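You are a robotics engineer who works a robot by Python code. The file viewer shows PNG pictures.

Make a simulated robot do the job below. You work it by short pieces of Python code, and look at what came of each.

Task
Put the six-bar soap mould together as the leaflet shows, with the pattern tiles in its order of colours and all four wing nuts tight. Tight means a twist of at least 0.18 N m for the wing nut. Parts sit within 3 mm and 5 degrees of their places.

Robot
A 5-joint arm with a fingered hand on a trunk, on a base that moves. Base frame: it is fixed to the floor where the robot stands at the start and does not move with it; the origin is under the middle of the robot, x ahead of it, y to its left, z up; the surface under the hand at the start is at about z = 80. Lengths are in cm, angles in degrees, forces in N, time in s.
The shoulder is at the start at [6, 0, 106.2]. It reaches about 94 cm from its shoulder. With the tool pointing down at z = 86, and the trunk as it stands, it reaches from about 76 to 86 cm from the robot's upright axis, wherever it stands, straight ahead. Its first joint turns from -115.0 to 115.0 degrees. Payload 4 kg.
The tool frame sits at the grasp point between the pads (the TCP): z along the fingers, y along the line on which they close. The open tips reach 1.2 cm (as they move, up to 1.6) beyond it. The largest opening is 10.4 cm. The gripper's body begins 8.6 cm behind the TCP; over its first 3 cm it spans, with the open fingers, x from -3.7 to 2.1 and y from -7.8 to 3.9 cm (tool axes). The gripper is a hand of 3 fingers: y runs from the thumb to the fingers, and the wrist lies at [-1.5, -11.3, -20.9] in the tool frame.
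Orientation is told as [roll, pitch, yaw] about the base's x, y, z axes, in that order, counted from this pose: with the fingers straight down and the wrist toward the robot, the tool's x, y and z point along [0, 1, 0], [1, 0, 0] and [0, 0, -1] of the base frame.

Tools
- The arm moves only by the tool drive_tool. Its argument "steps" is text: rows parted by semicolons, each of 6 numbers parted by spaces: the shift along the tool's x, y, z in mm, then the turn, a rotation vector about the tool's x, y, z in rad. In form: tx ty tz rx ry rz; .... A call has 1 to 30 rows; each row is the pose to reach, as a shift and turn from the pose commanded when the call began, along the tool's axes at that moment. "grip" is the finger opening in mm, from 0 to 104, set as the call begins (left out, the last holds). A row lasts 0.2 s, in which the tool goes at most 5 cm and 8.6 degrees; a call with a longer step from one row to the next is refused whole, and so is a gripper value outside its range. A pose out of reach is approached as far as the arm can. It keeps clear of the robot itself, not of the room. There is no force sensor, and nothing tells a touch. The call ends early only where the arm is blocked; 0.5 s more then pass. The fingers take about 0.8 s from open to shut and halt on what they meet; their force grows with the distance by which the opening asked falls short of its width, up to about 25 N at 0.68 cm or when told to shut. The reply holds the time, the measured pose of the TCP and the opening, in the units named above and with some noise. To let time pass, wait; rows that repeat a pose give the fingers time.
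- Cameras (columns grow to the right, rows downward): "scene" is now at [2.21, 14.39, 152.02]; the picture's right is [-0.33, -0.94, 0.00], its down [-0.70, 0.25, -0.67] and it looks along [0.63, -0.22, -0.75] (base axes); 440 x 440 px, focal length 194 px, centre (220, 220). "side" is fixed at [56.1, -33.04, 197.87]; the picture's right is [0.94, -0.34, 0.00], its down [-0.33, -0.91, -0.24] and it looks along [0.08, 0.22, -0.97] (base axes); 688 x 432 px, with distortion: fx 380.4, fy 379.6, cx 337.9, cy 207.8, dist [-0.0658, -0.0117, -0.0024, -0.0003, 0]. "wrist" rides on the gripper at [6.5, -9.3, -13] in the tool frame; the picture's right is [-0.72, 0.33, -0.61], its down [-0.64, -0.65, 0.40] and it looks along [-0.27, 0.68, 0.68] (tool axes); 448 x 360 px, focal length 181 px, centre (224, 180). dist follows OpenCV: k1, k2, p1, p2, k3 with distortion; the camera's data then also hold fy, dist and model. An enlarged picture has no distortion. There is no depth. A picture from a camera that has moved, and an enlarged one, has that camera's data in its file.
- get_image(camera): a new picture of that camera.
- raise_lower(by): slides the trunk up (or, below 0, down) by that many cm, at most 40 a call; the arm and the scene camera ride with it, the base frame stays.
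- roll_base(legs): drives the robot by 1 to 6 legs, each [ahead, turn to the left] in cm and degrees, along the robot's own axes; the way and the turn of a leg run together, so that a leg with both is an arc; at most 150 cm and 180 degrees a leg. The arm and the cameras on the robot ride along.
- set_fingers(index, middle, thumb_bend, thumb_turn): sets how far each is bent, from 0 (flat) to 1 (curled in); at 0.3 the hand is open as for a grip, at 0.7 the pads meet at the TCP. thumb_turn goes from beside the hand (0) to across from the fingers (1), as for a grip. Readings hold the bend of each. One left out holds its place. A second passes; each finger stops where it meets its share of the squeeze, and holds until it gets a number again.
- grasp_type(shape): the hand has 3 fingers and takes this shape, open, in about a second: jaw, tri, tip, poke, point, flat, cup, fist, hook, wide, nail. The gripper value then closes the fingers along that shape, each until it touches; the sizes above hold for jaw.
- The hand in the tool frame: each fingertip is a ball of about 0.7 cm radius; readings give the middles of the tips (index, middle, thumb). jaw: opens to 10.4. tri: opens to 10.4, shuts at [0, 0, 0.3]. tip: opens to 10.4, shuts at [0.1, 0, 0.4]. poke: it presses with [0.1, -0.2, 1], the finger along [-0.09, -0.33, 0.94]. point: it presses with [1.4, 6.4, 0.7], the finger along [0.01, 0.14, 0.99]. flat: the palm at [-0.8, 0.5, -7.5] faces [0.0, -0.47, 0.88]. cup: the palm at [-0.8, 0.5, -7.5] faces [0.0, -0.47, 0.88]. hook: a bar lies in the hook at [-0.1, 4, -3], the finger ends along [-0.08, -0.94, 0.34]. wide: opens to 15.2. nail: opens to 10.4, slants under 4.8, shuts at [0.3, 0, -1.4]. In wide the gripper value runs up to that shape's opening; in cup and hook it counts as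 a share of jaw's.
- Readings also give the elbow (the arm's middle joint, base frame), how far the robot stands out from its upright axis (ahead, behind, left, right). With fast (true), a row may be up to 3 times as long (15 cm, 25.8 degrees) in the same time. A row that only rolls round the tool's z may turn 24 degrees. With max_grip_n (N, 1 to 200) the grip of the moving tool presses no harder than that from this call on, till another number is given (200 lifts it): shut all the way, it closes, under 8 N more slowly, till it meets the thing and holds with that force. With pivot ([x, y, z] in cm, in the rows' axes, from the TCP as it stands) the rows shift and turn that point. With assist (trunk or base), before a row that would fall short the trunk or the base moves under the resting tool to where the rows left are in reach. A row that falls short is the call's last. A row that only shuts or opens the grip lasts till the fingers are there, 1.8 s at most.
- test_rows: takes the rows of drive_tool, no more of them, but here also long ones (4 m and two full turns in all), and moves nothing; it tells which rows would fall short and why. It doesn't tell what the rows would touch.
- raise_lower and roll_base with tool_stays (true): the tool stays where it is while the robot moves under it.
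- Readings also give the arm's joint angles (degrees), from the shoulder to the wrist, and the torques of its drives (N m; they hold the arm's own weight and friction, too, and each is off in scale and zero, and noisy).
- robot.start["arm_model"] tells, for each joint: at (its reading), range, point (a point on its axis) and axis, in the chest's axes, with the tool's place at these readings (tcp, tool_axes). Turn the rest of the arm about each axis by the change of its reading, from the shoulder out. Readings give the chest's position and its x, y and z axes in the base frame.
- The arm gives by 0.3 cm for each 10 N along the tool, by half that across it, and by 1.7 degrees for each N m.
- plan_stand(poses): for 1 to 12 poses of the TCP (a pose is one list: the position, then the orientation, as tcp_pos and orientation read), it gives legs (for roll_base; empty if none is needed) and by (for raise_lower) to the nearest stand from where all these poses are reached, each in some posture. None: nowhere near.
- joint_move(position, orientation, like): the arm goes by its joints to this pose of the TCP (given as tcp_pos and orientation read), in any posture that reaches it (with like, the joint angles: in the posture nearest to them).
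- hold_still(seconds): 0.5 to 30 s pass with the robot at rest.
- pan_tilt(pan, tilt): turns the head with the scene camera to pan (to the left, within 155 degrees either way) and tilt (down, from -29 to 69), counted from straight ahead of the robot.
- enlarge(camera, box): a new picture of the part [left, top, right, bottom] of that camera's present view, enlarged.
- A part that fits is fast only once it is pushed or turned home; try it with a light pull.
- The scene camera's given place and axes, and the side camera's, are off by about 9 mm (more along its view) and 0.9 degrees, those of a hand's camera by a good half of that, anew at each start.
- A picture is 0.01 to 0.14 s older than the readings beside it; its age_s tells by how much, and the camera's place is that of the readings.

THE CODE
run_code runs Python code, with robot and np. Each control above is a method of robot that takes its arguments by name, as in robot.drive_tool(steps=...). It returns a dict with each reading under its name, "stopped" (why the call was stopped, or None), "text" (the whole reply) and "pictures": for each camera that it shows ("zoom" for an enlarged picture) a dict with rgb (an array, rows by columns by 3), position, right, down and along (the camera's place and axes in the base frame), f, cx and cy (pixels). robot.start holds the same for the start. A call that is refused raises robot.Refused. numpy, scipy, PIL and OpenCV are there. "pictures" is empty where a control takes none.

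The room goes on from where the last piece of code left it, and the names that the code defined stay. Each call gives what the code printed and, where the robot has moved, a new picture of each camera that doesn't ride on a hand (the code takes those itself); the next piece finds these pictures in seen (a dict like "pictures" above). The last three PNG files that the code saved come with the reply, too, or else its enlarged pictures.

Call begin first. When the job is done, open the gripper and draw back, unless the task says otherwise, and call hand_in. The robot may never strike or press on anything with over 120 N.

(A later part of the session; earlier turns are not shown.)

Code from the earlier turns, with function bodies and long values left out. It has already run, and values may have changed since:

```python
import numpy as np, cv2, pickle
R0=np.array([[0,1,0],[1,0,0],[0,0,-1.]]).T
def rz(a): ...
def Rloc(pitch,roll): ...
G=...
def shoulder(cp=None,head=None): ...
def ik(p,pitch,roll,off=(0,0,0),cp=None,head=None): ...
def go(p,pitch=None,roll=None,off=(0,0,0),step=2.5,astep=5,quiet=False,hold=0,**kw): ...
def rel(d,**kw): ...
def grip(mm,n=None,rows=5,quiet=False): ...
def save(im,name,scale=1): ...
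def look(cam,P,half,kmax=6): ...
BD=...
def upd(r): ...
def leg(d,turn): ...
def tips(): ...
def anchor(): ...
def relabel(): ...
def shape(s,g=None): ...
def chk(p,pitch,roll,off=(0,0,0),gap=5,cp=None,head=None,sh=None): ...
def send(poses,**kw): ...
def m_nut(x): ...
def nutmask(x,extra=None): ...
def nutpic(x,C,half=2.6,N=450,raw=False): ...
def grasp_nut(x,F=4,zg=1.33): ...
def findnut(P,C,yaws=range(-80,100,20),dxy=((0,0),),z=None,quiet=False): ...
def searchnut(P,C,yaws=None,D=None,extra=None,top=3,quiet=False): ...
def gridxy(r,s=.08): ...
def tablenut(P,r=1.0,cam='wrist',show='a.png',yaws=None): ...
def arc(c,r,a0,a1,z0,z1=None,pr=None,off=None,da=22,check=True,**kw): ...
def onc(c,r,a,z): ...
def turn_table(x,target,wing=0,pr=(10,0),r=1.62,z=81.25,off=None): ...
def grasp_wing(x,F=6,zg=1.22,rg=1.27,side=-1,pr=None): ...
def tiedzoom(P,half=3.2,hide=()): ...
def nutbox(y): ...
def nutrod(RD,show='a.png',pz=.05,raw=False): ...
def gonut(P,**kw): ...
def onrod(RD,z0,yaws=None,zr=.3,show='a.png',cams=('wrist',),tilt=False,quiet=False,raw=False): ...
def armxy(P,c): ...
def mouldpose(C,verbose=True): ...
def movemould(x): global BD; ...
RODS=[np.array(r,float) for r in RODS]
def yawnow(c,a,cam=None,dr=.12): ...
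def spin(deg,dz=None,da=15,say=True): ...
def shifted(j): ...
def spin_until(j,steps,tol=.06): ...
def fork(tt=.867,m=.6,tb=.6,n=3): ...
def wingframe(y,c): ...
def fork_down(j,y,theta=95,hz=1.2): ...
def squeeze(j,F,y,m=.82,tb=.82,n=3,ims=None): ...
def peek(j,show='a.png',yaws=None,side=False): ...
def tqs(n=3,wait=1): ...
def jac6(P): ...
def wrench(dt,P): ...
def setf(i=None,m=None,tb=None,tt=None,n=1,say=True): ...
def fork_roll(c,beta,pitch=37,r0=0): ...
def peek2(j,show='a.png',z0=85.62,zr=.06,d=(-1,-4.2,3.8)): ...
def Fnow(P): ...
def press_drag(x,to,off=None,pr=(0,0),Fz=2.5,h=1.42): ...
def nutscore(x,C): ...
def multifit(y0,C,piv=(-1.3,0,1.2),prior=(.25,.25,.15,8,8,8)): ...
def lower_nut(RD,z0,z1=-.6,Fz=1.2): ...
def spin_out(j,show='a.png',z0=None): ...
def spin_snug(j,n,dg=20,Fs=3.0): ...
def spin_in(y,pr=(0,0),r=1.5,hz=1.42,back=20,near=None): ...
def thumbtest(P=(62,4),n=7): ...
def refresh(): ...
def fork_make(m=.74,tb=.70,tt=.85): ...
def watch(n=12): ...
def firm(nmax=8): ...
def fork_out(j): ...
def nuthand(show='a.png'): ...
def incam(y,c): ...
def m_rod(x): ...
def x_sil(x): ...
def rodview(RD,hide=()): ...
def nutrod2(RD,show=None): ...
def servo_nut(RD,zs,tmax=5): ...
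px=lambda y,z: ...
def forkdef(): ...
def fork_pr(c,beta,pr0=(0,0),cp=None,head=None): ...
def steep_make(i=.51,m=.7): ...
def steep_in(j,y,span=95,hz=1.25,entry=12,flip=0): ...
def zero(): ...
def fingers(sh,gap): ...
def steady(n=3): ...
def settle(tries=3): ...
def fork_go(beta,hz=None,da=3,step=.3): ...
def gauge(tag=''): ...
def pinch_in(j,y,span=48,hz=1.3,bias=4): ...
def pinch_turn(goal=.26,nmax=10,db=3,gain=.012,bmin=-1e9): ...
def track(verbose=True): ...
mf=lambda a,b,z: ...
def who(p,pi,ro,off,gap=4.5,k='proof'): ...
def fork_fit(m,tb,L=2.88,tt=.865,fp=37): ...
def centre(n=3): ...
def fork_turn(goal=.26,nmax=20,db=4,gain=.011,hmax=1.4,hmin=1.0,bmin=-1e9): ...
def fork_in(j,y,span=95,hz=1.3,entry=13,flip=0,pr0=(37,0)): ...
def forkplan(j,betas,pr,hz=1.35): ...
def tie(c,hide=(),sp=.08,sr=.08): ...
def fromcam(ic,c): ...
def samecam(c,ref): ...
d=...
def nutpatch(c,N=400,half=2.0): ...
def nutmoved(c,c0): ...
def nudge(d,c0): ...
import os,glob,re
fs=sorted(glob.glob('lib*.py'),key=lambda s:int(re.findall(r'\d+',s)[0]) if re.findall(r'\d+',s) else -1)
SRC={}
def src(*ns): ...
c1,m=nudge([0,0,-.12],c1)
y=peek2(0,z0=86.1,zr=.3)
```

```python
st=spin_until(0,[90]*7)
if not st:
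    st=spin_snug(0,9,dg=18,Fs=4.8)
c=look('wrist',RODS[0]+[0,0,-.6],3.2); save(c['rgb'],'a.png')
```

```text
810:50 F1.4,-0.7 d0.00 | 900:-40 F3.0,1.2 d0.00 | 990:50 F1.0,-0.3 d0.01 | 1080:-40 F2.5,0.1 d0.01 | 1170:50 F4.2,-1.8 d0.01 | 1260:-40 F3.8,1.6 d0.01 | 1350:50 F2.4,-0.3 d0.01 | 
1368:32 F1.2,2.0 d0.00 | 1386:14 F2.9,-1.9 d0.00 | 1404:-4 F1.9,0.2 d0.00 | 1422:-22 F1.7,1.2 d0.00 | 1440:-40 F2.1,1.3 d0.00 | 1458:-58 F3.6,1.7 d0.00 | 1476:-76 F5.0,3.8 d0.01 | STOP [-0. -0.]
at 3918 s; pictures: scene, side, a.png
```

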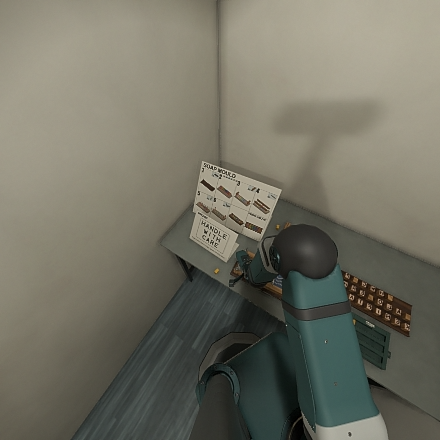

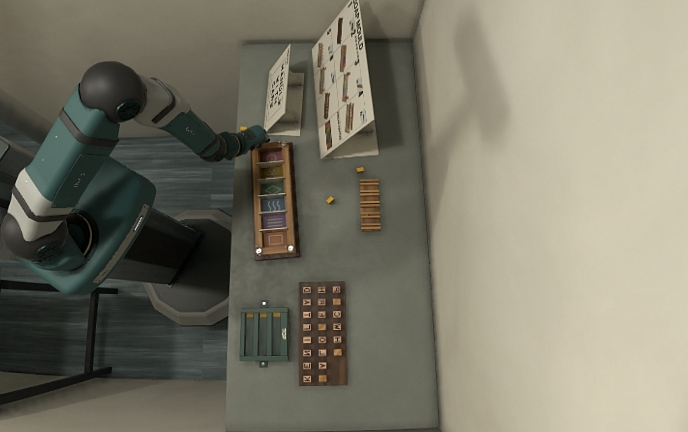

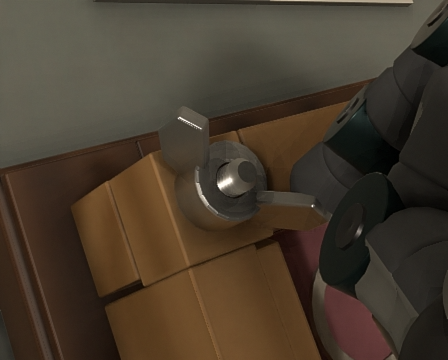

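```python
y=spin_out(0); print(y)
src('fork_make','fork_in','fork_go','fork_pr','fork_roll','fork_turn','gauge','forkplan','settle','setf','track','leg','anchor','tie','chk')
```

```text
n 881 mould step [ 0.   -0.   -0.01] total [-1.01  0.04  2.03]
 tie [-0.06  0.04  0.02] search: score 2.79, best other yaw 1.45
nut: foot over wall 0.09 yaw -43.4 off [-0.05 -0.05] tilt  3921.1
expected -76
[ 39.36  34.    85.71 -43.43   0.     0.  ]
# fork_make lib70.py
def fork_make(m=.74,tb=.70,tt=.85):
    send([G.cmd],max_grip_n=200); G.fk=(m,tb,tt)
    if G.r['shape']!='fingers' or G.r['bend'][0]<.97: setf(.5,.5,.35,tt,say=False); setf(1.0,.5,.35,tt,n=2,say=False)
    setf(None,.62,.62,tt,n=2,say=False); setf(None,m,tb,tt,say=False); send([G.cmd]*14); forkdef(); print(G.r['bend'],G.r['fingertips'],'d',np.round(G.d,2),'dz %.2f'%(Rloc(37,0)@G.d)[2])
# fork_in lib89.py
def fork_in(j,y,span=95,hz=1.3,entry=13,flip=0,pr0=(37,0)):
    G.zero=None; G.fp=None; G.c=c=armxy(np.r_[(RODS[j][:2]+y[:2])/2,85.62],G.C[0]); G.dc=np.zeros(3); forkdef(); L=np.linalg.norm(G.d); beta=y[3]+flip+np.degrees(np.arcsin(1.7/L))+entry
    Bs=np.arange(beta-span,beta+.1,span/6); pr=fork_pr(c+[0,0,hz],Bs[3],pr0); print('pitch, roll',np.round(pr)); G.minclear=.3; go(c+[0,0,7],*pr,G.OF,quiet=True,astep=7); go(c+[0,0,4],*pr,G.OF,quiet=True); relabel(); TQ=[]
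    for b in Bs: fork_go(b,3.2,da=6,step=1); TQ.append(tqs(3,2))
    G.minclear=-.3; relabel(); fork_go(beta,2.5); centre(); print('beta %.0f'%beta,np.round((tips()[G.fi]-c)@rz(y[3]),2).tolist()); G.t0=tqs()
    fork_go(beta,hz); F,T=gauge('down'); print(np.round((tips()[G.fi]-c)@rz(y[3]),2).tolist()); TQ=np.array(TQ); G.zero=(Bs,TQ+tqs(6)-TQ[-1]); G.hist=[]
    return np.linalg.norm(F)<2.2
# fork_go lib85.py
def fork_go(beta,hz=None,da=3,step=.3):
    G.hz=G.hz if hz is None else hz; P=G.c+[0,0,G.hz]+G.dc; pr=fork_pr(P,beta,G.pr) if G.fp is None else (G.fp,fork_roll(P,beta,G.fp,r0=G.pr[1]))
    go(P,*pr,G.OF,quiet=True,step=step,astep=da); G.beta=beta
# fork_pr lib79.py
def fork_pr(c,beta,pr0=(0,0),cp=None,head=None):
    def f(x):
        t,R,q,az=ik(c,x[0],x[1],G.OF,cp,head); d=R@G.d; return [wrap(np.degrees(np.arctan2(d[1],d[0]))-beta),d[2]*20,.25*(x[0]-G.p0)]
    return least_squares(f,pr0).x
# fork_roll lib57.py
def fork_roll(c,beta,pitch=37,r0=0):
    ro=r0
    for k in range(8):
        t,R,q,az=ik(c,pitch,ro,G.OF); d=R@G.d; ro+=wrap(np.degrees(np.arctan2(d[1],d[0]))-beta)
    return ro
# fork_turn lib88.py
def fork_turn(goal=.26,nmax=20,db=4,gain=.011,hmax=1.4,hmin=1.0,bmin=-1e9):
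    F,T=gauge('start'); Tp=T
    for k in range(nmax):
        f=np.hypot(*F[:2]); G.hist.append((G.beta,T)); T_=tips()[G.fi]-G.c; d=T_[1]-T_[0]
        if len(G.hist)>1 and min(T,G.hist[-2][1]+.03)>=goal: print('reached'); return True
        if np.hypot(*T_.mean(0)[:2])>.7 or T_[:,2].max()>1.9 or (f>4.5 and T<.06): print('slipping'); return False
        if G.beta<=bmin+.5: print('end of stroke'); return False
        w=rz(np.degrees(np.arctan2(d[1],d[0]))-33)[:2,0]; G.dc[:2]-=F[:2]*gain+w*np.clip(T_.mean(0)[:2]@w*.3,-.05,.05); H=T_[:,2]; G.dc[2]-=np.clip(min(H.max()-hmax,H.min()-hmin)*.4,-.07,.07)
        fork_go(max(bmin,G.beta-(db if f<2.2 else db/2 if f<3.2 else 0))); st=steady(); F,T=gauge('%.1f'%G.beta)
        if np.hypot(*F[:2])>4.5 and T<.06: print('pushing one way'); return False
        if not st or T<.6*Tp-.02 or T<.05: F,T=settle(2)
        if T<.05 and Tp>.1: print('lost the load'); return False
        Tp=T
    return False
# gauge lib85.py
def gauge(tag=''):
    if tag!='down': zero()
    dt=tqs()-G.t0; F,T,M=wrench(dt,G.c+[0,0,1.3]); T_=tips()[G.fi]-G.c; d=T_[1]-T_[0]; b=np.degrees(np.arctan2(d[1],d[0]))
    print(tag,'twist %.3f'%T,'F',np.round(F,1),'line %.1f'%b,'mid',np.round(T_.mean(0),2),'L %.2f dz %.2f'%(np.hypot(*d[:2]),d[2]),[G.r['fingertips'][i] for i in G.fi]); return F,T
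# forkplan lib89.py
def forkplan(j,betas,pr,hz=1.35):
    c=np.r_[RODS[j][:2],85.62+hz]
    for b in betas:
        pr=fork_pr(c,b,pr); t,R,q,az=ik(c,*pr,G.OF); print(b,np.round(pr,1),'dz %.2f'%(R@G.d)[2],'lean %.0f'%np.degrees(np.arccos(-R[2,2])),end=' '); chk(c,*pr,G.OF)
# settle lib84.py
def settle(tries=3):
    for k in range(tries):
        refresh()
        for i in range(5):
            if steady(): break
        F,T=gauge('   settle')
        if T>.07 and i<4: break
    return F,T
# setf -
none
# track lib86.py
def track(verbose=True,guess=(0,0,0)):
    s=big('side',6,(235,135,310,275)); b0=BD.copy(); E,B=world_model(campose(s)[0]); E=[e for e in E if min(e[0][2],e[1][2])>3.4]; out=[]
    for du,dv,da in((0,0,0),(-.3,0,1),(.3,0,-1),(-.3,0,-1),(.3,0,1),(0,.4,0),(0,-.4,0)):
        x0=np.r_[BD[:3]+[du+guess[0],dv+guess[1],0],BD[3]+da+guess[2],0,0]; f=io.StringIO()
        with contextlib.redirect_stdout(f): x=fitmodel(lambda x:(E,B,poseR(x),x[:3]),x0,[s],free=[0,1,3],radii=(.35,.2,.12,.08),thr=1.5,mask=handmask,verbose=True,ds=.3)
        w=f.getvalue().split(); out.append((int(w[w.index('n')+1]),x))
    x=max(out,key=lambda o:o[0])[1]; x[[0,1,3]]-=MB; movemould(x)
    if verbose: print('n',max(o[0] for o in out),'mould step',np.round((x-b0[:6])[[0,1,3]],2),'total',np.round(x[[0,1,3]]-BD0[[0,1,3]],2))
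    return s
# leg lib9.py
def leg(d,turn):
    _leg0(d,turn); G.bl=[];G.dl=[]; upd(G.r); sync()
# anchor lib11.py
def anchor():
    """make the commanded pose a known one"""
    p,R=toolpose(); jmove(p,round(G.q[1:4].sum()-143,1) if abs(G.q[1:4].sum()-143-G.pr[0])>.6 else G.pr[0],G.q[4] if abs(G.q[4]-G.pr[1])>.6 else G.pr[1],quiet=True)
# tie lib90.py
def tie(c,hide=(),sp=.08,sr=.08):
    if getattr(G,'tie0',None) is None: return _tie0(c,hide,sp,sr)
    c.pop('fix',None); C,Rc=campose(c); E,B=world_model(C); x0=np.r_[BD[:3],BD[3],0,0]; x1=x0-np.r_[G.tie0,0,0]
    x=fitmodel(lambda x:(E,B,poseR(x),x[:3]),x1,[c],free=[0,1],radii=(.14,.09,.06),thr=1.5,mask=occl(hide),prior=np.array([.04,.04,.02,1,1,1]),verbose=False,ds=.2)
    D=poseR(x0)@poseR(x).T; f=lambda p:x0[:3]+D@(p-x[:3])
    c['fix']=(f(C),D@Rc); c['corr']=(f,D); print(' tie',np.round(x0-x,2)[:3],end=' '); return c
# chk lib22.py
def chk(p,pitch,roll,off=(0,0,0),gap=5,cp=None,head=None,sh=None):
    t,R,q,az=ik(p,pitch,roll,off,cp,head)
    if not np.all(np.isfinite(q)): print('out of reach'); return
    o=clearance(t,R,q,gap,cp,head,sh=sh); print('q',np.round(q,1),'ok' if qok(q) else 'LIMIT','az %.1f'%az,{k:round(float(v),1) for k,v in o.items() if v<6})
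at 3921 s; pictures: scene, side, a.png
```

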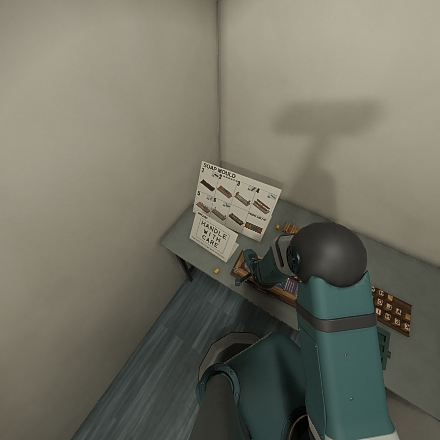

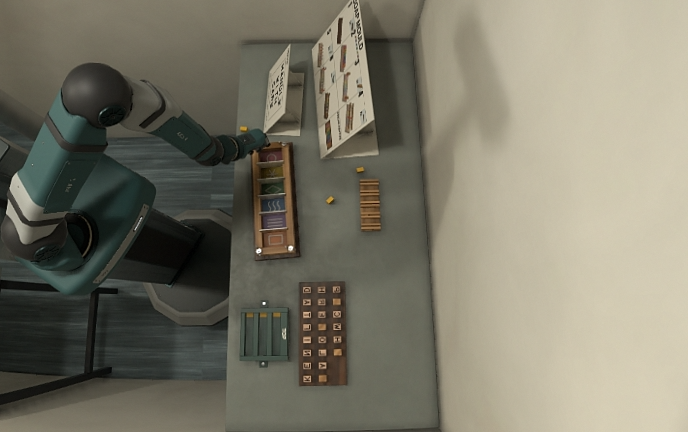

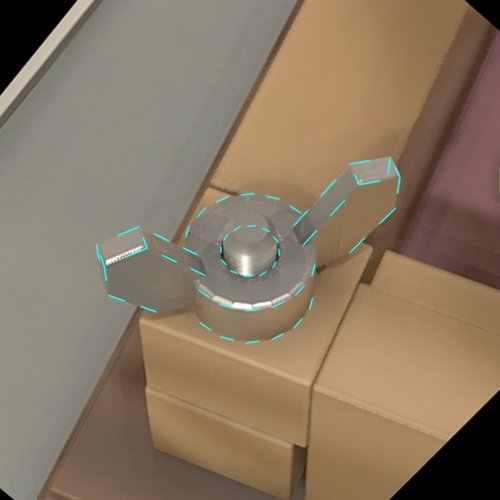

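```python
spin_in(y,near=190)
for k in range(6):
    st=spin_snug(0,1,dg=10,Fs=5.0)
    s=G.sp; print('  defl',np.round((tips()[0]-onc(s['c'],s['r'],s['a'],s['z']))@rz(s['a']),2),G.r['fingertips'][0])
    if st: break
c=look('wrist',RODS[0]+[0,0,-.6],3.2); save(c['rgb'],'b.png')
y=spin_out(0); print(y)
```

```text
start at 192 [-1.53 -0.18  1.6 ]
10:-53 F5.3,1.0 d0.00 | STOP [0. 0.]
  defl [0.19 0.03 0.09] [0.16, 0.09, 0.31]
n 885 mould step [ 0.  0. -0.] total [-1.01  0.04  2.03]
 tie [-0.09  0.09  0.02] search: score 2.98, best other yaw 1.62
nut: foot over wall 0.16 yaw -45.8 off [-0.09 -0.02] tilt  3930.6
expected -53
[ 39.32  34.02  85.78 -45.83   0.     0.  ]
at 3931 s; pictures: scene, side, b.png, a.png
```

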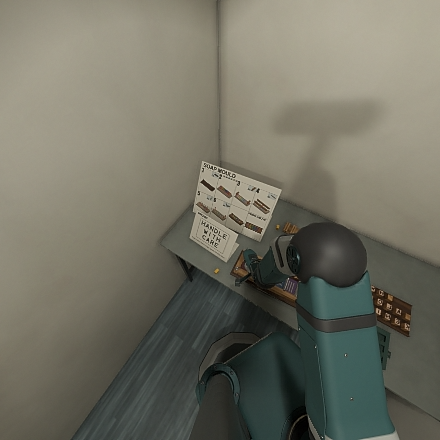

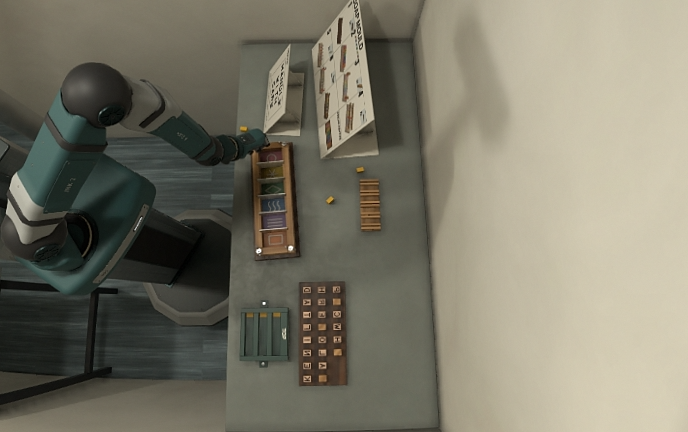

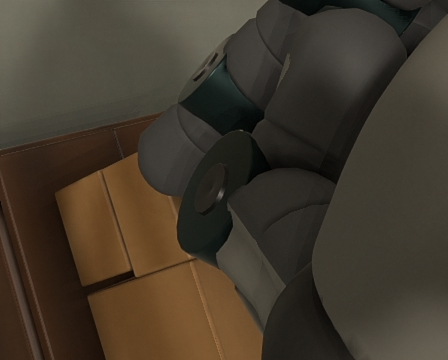

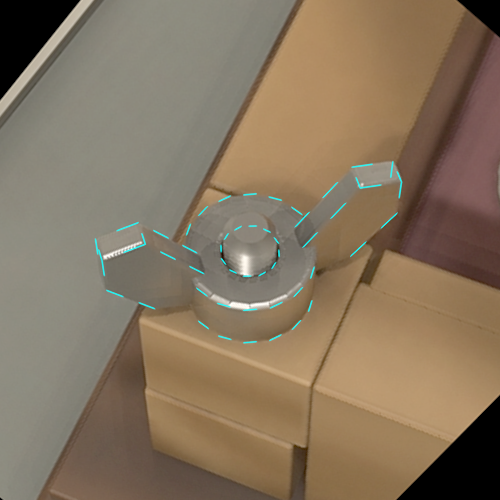

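```python
G.minclear=.3
src('ik','fork_in','forkdef','centre','zero','steady','refresh','wrench','tqs','clearance','_leg0','slide')
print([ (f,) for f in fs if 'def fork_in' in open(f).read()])
```

```text
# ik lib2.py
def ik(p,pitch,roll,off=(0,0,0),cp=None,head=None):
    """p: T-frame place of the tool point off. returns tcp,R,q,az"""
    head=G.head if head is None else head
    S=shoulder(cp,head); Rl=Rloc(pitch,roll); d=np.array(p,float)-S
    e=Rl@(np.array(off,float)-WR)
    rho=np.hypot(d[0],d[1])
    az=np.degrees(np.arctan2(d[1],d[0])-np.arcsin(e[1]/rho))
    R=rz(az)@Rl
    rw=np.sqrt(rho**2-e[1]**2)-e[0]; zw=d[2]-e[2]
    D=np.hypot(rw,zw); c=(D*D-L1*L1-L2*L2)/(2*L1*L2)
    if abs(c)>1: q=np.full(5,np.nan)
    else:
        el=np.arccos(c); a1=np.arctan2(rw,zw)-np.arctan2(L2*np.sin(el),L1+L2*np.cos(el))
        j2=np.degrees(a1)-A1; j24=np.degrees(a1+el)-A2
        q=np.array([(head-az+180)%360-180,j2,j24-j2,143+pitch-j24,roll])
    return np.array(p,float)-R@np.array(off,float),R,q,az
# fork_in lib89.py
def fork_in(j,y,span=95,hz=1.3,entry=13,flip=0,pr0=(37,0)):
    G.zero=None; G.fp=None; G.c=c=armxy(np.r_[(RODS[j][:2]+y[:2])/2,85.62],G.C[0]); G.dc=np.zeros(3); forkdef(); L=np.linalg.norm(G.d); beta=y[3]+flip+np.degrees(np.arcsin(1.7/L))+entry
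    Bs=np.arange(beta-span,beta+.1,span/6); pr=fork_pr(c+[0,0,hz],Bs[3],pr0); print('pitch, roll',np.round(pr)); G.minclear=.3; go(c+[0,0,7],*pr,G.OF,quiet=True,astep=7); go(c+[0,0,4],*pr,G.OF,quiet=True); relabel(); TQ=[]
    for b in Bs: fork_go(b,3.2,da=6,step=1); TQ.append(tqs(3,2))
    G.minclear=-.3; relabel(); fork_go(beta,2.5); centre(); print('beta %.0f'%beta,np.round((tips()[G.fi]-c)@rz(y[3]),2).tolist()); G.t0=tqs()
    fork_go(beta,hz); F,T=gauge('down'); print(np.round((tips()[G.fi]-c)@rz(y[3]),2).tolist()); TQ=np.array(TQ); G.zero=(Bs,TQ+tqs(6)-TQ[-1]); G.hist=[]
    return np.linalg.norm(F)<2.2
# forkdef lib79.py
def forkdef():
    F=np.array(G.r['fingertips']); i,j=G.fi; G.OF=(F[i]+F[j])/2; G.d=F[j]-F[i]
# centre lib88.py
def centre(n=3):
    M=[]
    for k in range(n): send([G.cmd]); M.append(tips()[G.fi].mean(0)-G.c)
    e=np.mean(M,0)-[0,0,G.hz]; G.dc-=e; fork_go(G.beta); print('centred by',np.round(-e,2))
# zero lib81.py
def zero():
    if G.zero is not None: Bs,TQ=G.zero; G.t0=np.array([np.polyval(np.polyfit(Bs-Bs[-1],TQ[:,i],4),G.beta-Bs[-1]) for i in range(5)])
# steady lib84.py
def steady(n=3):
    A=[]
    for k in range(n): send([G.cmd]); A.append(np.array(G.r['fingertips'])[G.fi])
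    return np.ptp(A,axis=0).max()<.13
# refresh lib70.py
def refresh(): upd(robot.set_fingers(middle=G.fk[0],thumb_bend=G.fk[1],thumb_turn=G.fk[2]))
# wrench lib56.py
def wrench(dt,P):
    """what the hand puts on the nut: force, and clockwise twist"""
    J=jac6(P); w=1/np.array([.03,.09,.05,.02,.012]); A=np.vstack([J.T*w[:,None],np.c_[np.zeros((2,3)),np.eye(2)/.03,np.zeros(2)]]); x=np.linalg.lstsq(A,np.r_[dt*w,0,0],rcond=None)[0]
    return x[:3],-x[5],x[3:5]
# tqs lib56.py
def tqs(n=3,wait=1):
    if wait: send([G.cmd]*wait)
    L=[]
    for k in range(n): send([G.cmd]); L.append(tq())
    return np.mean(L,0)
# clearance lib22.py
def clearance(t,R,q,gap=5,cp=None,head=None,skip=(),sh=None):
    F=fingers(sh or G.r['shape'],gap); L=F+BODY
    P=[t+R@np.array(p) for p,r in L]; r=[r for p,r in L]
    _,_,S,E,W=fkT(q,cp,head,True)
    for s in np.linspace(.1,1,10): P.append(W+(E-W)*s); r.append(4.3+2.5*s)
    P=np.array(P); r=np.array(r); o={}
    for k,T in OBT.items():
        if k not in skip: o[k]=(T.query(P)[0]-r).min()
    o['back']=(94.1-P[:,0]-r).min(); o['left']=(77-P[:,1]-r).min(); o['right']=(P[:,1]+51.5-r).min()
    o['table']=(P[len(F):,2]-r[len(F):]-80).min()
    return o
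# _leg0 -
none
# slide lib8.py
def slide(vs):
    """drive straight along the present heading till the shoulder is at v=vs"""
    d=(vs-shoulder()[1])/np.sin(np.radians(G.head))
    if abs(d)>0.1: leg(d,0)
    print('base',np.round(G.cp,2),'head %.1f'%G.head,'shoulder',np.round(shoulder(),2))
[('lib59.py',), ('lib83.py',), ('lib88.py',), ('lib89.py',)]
at 3931 s; pictures: none, as the robot has not moved
```

```python
t=open('lib88.py').read(); i=t.index('def fork_in'); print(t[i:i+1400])
go([36,28,100],0,0); go([34,25,112],0,0)
leg(14.5,0); G.tie0=None
anchor(); print(G.cp,G.head,shoulder(),G.q); print(ik(RODS[0],0,0)[2:])
```

```text
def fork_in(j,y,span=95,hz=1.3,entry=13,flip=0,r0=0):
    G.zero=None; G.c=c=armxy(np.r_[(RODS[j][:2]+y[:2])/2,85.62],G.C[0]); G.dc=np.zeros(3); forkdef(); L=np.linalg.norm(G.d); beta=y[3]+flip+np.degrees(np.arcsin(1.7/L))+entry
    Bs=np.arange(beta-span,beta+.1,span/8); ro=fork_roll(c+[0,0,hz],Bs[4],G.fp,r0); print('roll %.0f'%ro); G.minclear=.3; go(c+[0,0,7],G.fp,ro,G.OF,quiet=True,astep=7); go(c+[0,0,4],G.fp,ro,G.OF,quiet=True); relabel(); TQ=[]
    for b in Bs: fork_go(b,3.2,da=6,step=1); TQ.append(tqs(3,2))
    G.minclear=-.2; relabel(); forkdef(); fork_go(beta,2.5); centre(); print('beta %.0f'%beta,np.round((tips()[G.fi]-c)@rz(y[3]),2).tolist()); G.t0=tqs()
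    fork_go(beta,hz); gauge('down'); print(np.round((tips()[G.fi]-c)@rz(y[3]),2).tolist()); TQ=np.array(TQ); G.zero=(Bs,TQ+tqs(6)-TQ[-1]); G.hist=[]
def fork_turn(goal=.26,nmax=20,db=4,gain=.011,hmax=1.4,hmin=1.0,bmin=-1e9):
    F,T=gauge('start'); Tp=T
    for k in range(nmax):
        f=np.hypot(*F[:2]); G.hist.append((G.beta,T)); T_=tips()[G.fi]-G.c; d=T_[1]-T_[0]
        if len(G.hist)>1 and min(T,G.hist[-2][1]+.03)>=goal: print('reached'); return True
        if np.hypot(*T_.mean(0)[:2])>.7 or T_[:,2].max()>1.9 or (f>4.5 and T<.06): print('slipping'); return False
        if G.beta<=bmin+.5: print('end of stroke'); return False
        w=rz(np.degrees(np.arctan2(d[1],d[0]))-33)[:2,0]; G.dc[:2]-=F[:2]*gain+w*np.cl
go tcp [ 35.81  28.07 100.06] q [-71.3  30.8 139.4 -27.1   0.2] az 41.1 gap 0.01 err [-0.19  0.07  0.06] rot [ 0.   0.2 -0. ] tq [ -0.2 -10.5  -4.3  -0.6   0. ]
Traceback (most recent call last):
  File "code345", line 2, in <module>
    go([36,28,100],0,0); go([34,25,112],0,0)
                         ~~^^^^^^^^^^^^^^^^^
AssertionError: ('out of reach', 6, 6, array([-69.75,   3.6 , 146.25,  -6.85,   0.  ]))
at 3932 s; pictures: scene, side
```

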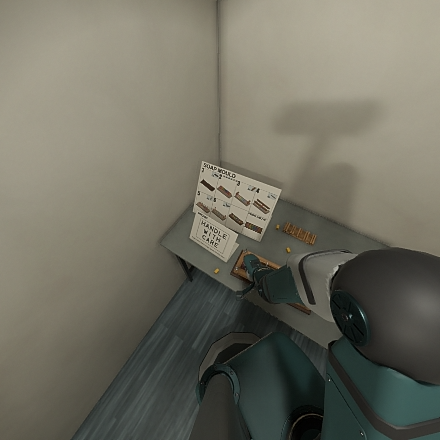

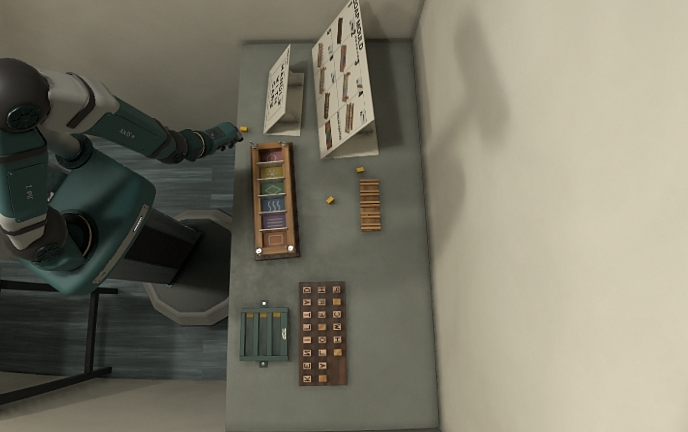

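```python
go([37,28,111],0,0)
leg(14.5,0); G.tie0=None
anchor(); print(G.cp,G.head,shoulder(),G.q); print(ik(RODS[0],0,0)[2:])
```

```text
go tcp [ 36.79  28.01 111.09] q [-70.4  10.5 139.2  -6.6  -0.1] az 40.2 gap 0.01 err [-0.21  0.01  0.09] rot [-0.1  0.   0.2] tq [ 0.2 -8.  -7.4 -0.6 -0. ]
[ 12.6   -4.54 128.06] -30.213921135689468 [ 17.78  -7.56 128.06] [-70.6  10.6 139.2  -6.8   0. ]
(array([-90.89,  57.42, 120.68, -35.1 ,   0.  ]), np.float64(60.679189917782985))
at 3935 s; pictures: scene, side
```

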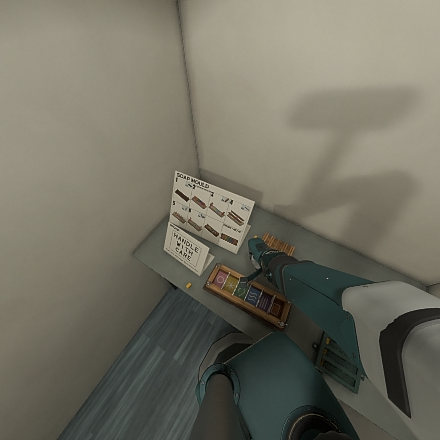

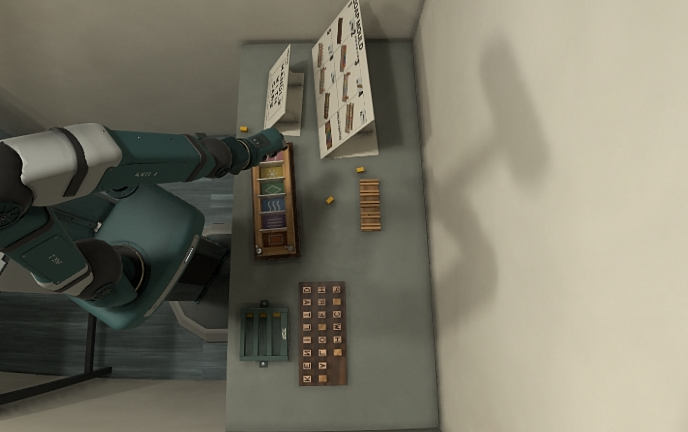

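```python
go([38,28,97],0,0,quiet=True)
y=peek2(0,z0=85.68,zr=.12); print(y)
go([37,29,96],20,0,quiet=True)
G.fi=[1,2]; G.fp=37
fork_make(.745,.68,.92)
c=np.r_[RODS[0][:2],85.62+1.3]
L=np.linalg.norm(G.d); print('L',L,'off',np.degrees(np.arcsin(1.7/L)))
ro=-150
for b in range(360,230,-15):
    ro=fork_roll(c,b,37,ro); t,R,q,az=ik(c,37,ro,G.OF); print(b,'roll %.1f'%ro,'dz %.2f'%(R@G.d)[2],'lean %.0f'%np.degrees(np.arccos(-R[2,2])),end=' '); chk(c,37,ro,G.OF)
```

```text
n 878 mould step [ 0.01  0.   -0.03] total [-1.01  0.04  1.99]
 tie wrist [ 0.03  0.05  0.04 -0.03]
search: score 3.07, best other yaw 1.76
nut: foot over wall 0.16 yaw -45.7 off [-0.05 -0.05] tilt  3938.8
[ 39.37  33.99  85.78 -45.68   0.     0.  ]
[1.0, 0.74, 0.69, 0.96] [[0.45, -0.52, -5.67], [-1.02, -0.11, -0.32], [1.08, -1.21, 0.5]] d [ 2.1  -1.1   0.82] dz 0.01
L 2.5084656664981484 off 42.66457146756287
360 roll -171.7 dz 0.01 lean 37 q [ -95.4   56.9  108.5   14.6 -171.7] LIMIT az 65.1 {'mould': 0.4, 'divs': 3.5}
345 roll -155.5 dz 0.01 lean 37 q [ -96.6   57.3  107.1   15.6 -155.5] ok az 66.3 {'mould': 0.4, 'divs': 4.6}
330 roll -139.6 dz 0.01 lean 37 q [ -97.5   57.9  105.2   16.9 -139.6] ok az 67.2 {'mould': 0.4, 'divs': 4.6}
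315 roll -124.1 dz 0.01 lean 37 q [ -98.    58.6  102.9   18.5 -124.1] ok az 67.8 {'mould': 0.4, 'divs': 4.4}
300 roll -108.9 dz 0.01 lean 37 q [ -98.1   59.4  100.4   20.2 -108.9] ok az 67.9 {'mould': 0.4, 'divs': 4.2}
285 roll -94.2 dz 0.01 lean 37 q [-97.9  60.3  97.9  21.8 -94.2] ok az 67.7 {'mould': 0.5, 'divs': 4.1}
270 roll -79.7 dz 0.01 lean 37 q [-97.4  61.1  95.5  23.4 -79.7] ok az 67.1 {'mould': 0.5, 'divs': 4.1}
255 roll -65.5 dz 0.01 lean 37 q [-96.5  61.9  93.3  24.7 -65.5] ok az 66.3 {'proof': 5.5, 'mould': 0.5, 'divs': 4.3}
240 roll -51.6 dz 0.01 lean 37 q [-95.5  62.5  91.7  25.8 -51.6] ok az 65.3 {'proof': 5.0, 'mould': 0.5, 'divs': 4.5}
at 3956 s; pictures: scene, side, a.png
```

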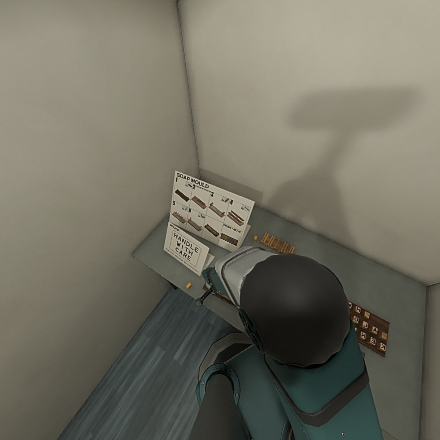

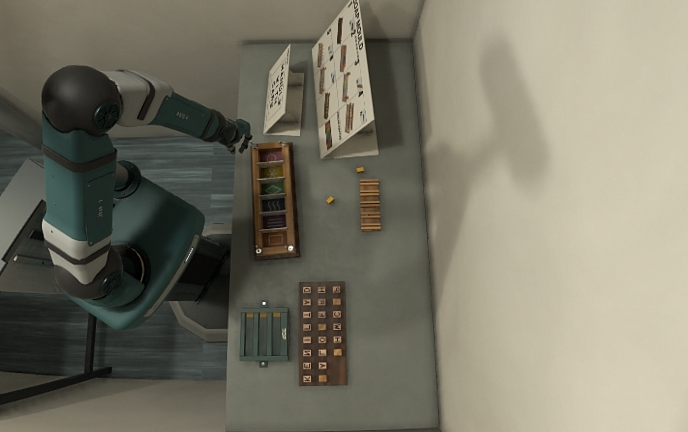

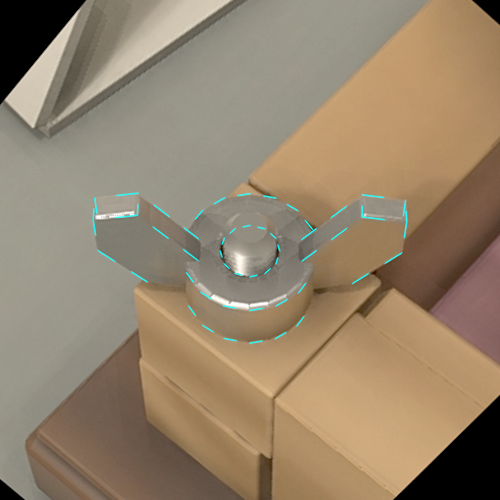

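```python
am=robot.start['arm_model']; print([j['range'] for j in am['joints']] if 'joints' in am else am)
src('qok')
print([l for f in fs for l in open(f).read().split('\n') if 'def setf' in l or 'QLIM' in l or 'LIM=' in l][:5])
for tt in (.92,.89):
    G.fk=(.745,.68,tt); refresh(); send([G.cmd]*6); forkdef(); print(G.r['bend'],G.r['fingertips'],np.round(G.d,2),'L %.2f'%np.linalg.norm(G.d),'dz %.2f'%(Rloc(37,0)@G.d)[2],'roll at 360: %.1f'%fork_roll(c,360,37,-160))
```

```text
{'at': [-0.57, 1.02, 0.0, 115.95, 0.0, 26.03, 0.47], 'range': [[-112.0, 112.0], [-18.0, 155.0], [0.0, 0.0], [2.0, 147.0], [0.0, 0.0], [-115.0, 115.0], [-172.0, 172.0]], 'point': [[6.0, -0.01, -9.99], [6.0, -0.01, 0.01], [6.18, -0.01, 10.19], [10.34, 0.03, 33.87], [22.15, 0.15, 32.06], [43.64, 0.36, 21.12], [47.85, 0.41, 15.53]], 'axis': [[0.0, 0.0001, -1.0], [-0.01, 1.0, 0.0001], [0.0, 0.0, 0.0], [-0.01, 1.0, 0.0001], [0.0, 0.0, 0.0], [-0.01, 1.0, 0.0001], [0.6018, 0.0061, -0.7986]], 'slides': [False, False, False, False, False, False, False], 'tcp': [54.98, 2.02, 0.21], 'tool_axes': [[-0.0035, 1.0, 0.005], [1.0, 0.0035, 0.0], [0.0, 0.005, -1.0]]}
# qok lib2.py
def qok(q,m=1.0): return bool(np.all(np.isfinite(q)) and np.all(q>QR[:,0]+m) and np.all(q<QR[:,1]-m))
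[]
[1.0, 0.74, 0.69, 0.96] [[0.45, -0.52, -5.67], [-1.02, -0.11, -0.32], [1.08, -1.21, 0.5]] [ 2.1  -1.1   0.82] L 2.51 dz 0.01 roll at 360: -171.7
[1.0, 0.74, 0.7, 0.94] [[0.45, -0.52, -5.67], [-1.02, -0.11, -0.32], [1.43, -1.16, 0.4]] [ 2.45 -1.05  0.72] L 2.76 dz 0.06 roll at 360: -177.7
at 3961 s; pictures: scene, side
```

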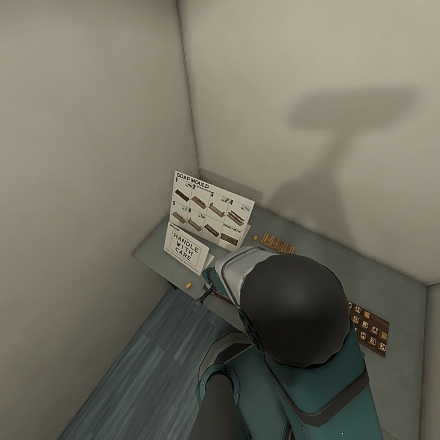

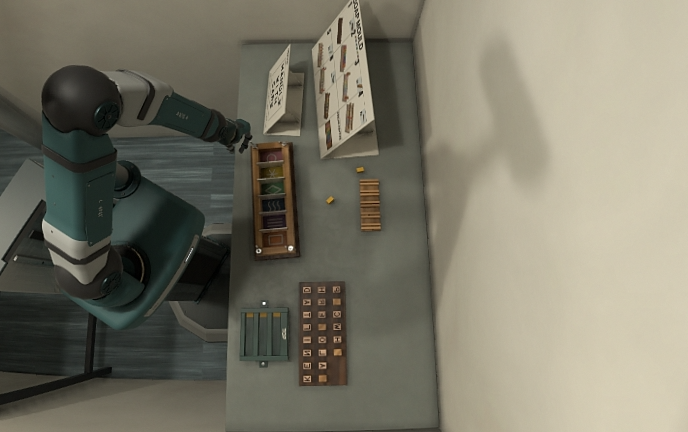

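```python
open('lib94.py','w').write('''
def fork_in37(j,y,beta,span=120,hz=1.3,r0=-150,om=.025,ot=.02):
    G.zero=None; G.fp=37; G.c=c=armxy(np.r_[(RODS[j][:2]+y[:2])/2,85.62],G.C[0]); G.dc=np.zeros(3); forkdef()
    Bs=np.linspace(beta-span,beta,9); ro=fork_roll(c+[0,0,hz],Bs[0],G.fp,r0); print('roll %.0f'%ro); G.minclear=.3; go(c+[0,0,7],G.fp,ro,G.OF,quiet=True,astep=7); go(c+[0,0,4],G.fp,ro,G.OF,quiet=True); relabel(); TQ=[]
    for b in Bs: fork_go(b,3.2,da=6,step=1); TQ.append(tqs(3,2))
    G.minclear=-.3; relabel(); fork_go(beta,2.7); centre(); print('beta %.0f roll %.1f'%(beta,G.pr[1]),np.round((tips()[G.fi]-c)@rz(y[3]),2).tolist())
    G.TQ=(Bs,np.array(TQ))
''')
exec(open('lib94.py').read())
G.fk=(.745,.68,.92); refresh(); send([G.cmd]*6); forkdef(); print(G.r['bend'],G.r['fingertips'],np.round(G.d,2),'L %.2f'%np.linalg.norm(G.d),fork_roll(c,358,37,-160))
b0=358.
while fork_roll(c,b0,37,-160)<-170.3: b0-=.5
fork_in37(0,y,b0,r0=-60)
c1=look('wrist',RODS[0]+[0,0,0],4); s=look('side',RODS[0],7); save(c1['rgb'],'a.png'); save(s['rgb'],'b.png')
```

```text
[1.0, 0.74, 0.69, 0.96] [[0.45, -0.52, -5.67], [-1.02, -0.11, -0.32], [1.02, -1.21, 0.42]] [ 2.04 -1.1   0.74] L 2.43 -169.76531256988716
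roll -50
centred by [-0.02 -0.   -0.05]
beta 358 roll -169.7 [[-0.87, -0.85, 2.6], [0.88, 0.84, 2.67]]
at 3990 s; pictures: scene, side, a.png, b.png
```

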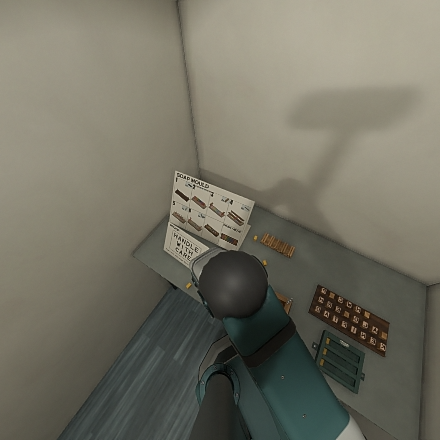

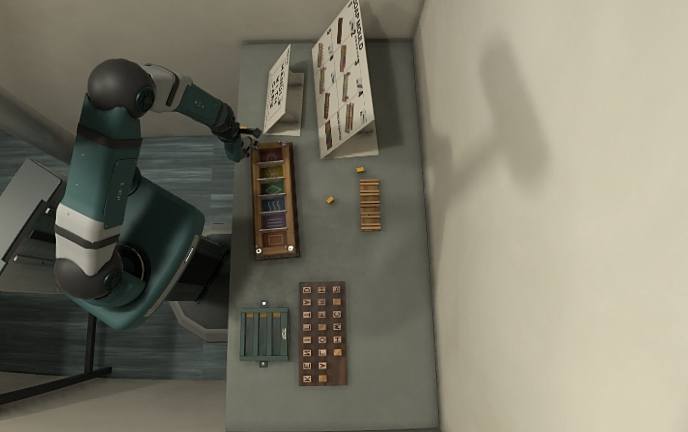

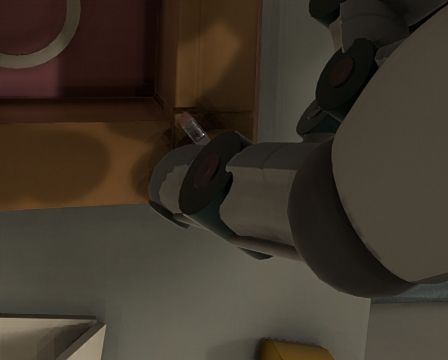

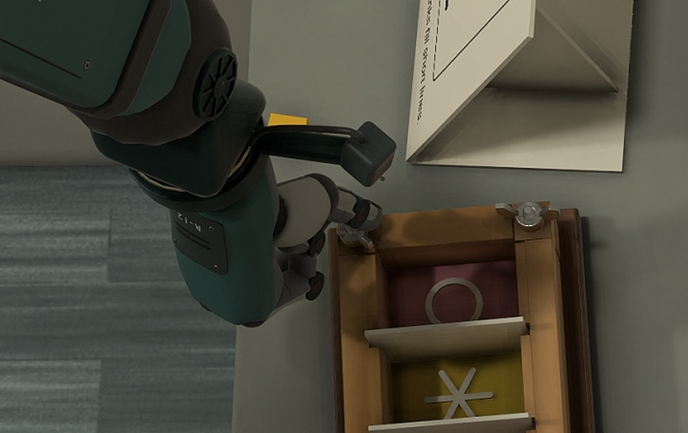

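```python
def tw(): return np.round((tips()[G.fi]-G.c)@rz(y[3]),2).tolist()
upd(robot.set_fingers(middle=.72,thumb_bend=.655,thumb_turn=.91)); send([G.cmd]*4); print(G.r['bend'],tw())
G.t0=tqs()
fork_go(G.beta,1.9); gauge('down'); print(tw())
fork_go(G.beta,1.4); gauge('down'); print(tw())
c1=look('wrist',RODS[0]+[0,0,0],4); s=look('side',RODS[0],5); save(c1['rgb'],'a.png'); save(s['rgb'],'b.png')
```

```text
[1.0, 0.72, 0.66, 0.95] [[-0.9, -0.98, 2.05], [0.84, 1.17, 2.99]]
down twist -0.010 F [-0.1 -0.1  0.3] line 5.3 mid [0.01 0.19 1.82] L 2.77 dz 0.94 [[-1.06, 0.3, 0.06], [1.06, -1.69, 0.38]]
[[-1.0, -0.94, 1.35], [0.74, 1.21, 2.29]]
down twist 0.012 F [0.9 0.  0. ] line 5.3 mid [0.09 0.14 1.31] L 2.61 dz 0.88 [[-0.94, 0.18, 0.07], [1.06, -1.69, 0.38]]
[[-0.86, -0.85, 0.87], [0.78, 1.18, 1.75]]
at 3999 s; pictures: scene, side, a.png, b.png
```

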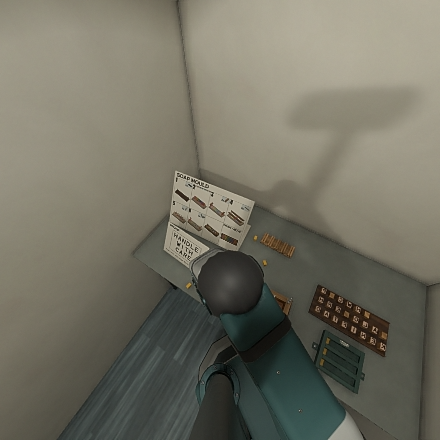

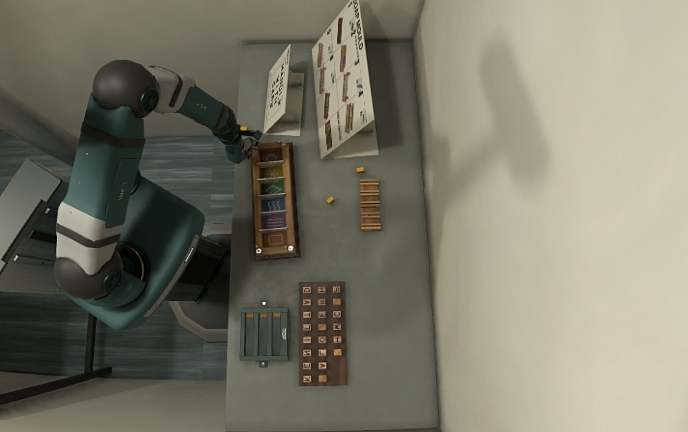

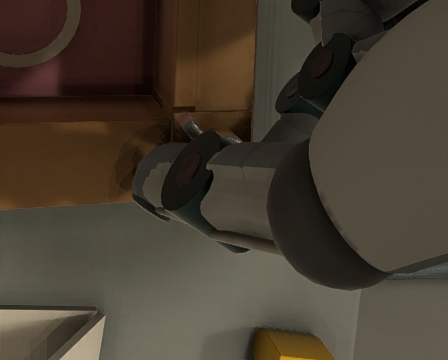

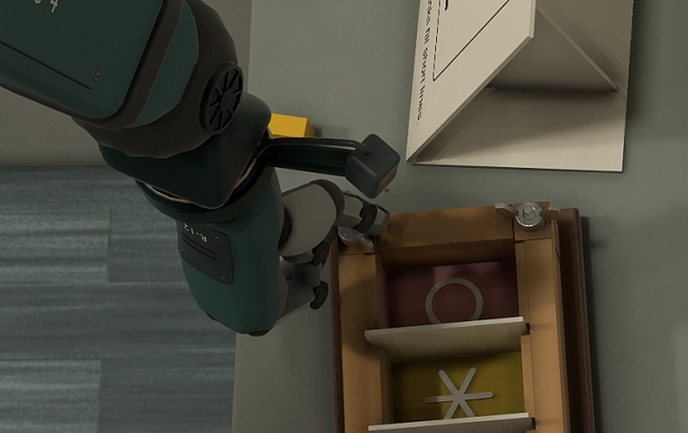

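```python
Bs,TQ=G.TQ; G.zero=(Bs,TQ+G.t0-TQ[-1]); G.hist=[]
refresh(); send([G.cmd]*3); gauge('closed'); print(tw())
fork_go(G.beta-12,1.3,da=6); settle(); print(tw())
c1=look('wrist',RODS[0]+[0,0,0],4); s=look('side',RODS[0],5); save(c1['rgb'],'a.png'); save(s['rgb'],'b.png')
```

```text
closed twist 0.076 F [1.3 1.3 1. ] line -2.3 mid [-0.01  0.07  1.54] L 2.39 dz 0.08 [[-1.02, -0.2, -0.39], [1.0, -1.27, 0.32]]
[[-0.93, -0.78, 1.5], [0.81, 0.86, 1.58]]
   settle twist 0.051 F [-1.5 -1.5 -0.7] line -10.2 mid [0.01 0.08 1.28] L 2.74 dz 0.30 [[-1.1, 0.08, -0.29], [1.1, -1.4, 0.45]]
   settle twist 0.040 F [-1.8 -2.7 -1.2] line -15.4 mid [ 0.   -0.06  1.39] L 2.42 dz 0.23 [[-0.95, -0.1, -0.3], [1.12, -1.24, 0.27]]
   settle twist 0.028 F [-2.1 -3.8 -4.3] line -14.8 mid [0.06 0.12 1.48] L 2.60 dz -0.01 [[-1.08, -0.07, -0.39], [1.13, -1.16, 0.44]]
[[-1.16, -0.54, 1.48], [1.08, 0.79, 1.48]]
at 4028 s; pictures: scene, side, a.png, b.png
```

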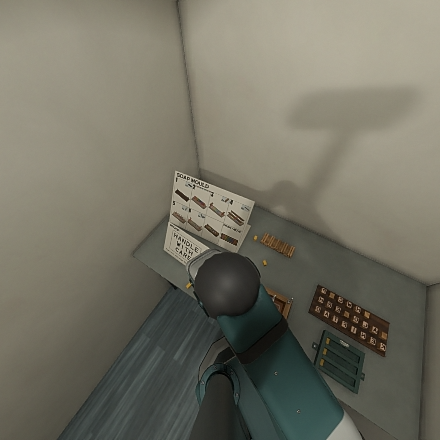

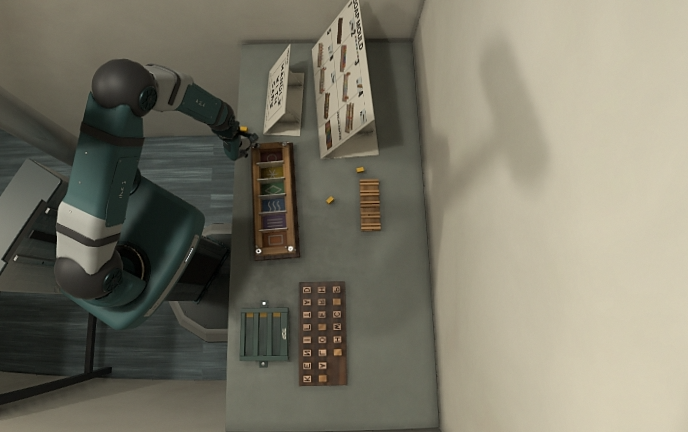

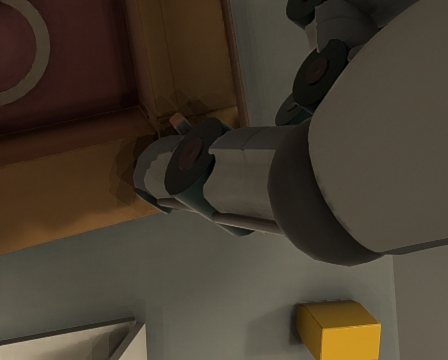

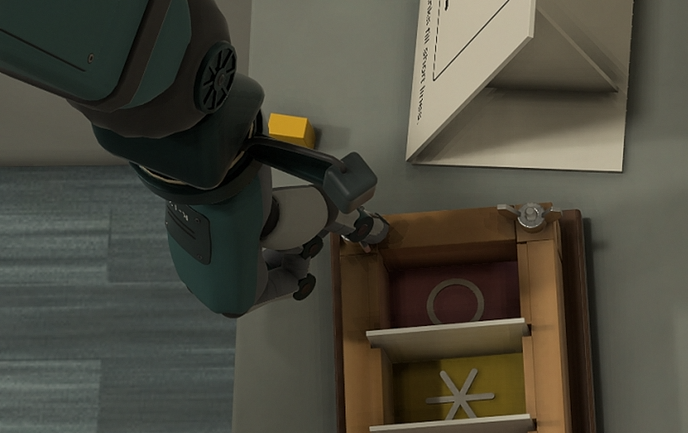

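```python
R0=RODS[0].copy(); track(); d=RODS[0]-R0; print(d); G.c=G.c+d; G.dc[:2]+=[.03,.05]
fork_go(G.beta-14,1.35,da=6); steady(); gauge('a'); print(tw())
F,T=settle(1); print(tw())
c1=look('wrist',RODS[0]+[0,0,0],4); s=look('side',RODS[0],5); save(c1['rgb'],'a.png'); save(s['rgb'],'b.png')
```

```text
Traceback (most recent call last):
  File "code352", line 1, in <module>
    R0=RODS[0].copy(); track(); d=RODS[0]-R0; print(d); G.c=G.c+d; G.dc[:2]+=[.03,.05]
                       ~~~~~^^
ValueError: Expected `matrix` to have shape (3, 3) or (N, 3, 3), got (3,)
at 4028 s; pictures: 7975_zoom.png
```

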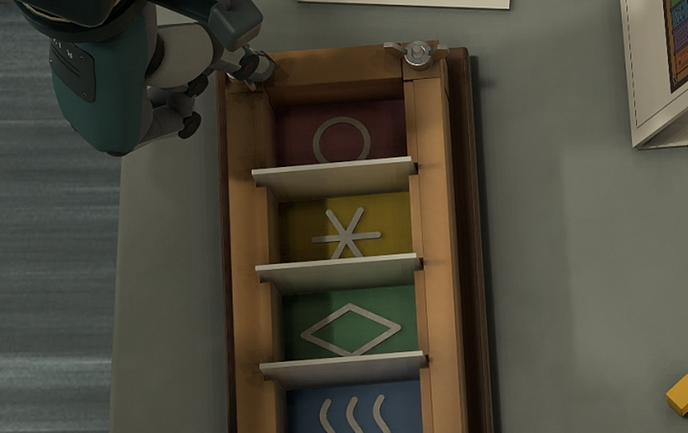

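```python
for f in fs:
    for l in open(f).read().split('\n'):
        if re.search(r'\bR0\s*=',l) and not l.startswith(' '): print(f,l[:300])
print([n for n,(f,s) in SRC.items() if re.search(r'\bR0\b',s)])
import types
gl=set()
for n,v in list(globals().items()):
    if isinstance(v,types.FunctionType):
        def names(co):
            o=set(co.co_names)
            for k in co.co_consts:
                if isinstance(k,types.CodeType): o|=names(k)
            return o
        gl|=names(v.__code__)
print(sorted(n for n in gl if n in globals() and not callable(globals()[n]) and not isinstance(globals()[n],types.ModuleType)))
```

```text
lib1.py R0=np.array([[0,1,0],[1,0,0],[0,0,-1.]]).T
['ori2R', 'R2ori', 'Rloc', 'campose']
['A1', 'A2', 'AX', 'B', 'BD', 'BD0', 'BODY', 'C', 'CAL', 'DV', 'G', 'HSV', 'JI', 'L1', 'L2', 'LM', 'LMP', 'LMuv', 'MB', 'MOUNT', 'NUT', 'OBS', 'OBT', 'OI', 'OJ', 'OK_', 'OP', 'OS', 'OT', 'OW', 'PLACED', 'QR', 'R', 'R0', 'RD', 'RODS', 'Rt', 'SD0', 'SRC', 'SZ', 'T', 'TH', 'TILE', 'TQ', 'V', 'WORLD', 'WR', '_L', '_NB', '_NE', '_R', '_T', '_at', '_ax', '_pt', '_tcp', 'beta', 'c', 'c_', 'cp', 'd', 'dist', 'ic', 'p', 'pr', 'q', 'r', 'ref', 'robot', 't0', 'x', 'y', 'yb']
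at 4028 s; pictures: none, as the robot has not moved
```

```python
R0=np.array([[0,1,0],[1,0,0],[0,0,-1.]]).T
rod_=RODS[0].copy(); track(); dd_=RODS[0]-rod_; print(dd_); G.c=G.c+dd_; G.dc[:2]+=[.03,.05]
fork_go(G.beta-14,1.35,da=6); steady(); gauge('a'); print(tw())
F_,T_=settle(1); print(tw())
c1=look('wrist',RODS[0]+[0,0,0],4); s=look('side',RODS[0],5); save(c1['rgb'],'a.png'); save(s['rgb'],'b.png')
```

```text
n 903 mould step [ 0.03 -0.05 -0.16] total [-0.98 -0.02  1.83]
[ 0.08 -0.04  0.  ]
a twist 0.069 F [ 1.3 -1.1 -1.7] line -25.0 mid [-0.07  0.24  1.51] L 2.05 dz 0.34 [[-0.91, -0.19, -0.18], [0.75, -1.35, 0.27]]
[[-1.17, -0.25, 1.34], [0.74, 0.48, 1.68]]
   settle twist 0.003 F [ 0.2 -3.6 -2.6] line -28.7 mid [0.04 0.04 1.34] L 2.58 dz 0.37 [[-1.0, 0.04, -0.21], [1.18, -1.28, 0.32]]
[[-1.23, -0.32, 1.15], [1.23, 0.44, 1.53]]
at 4036 s; pictures: scene, side, a.png, b.png
```

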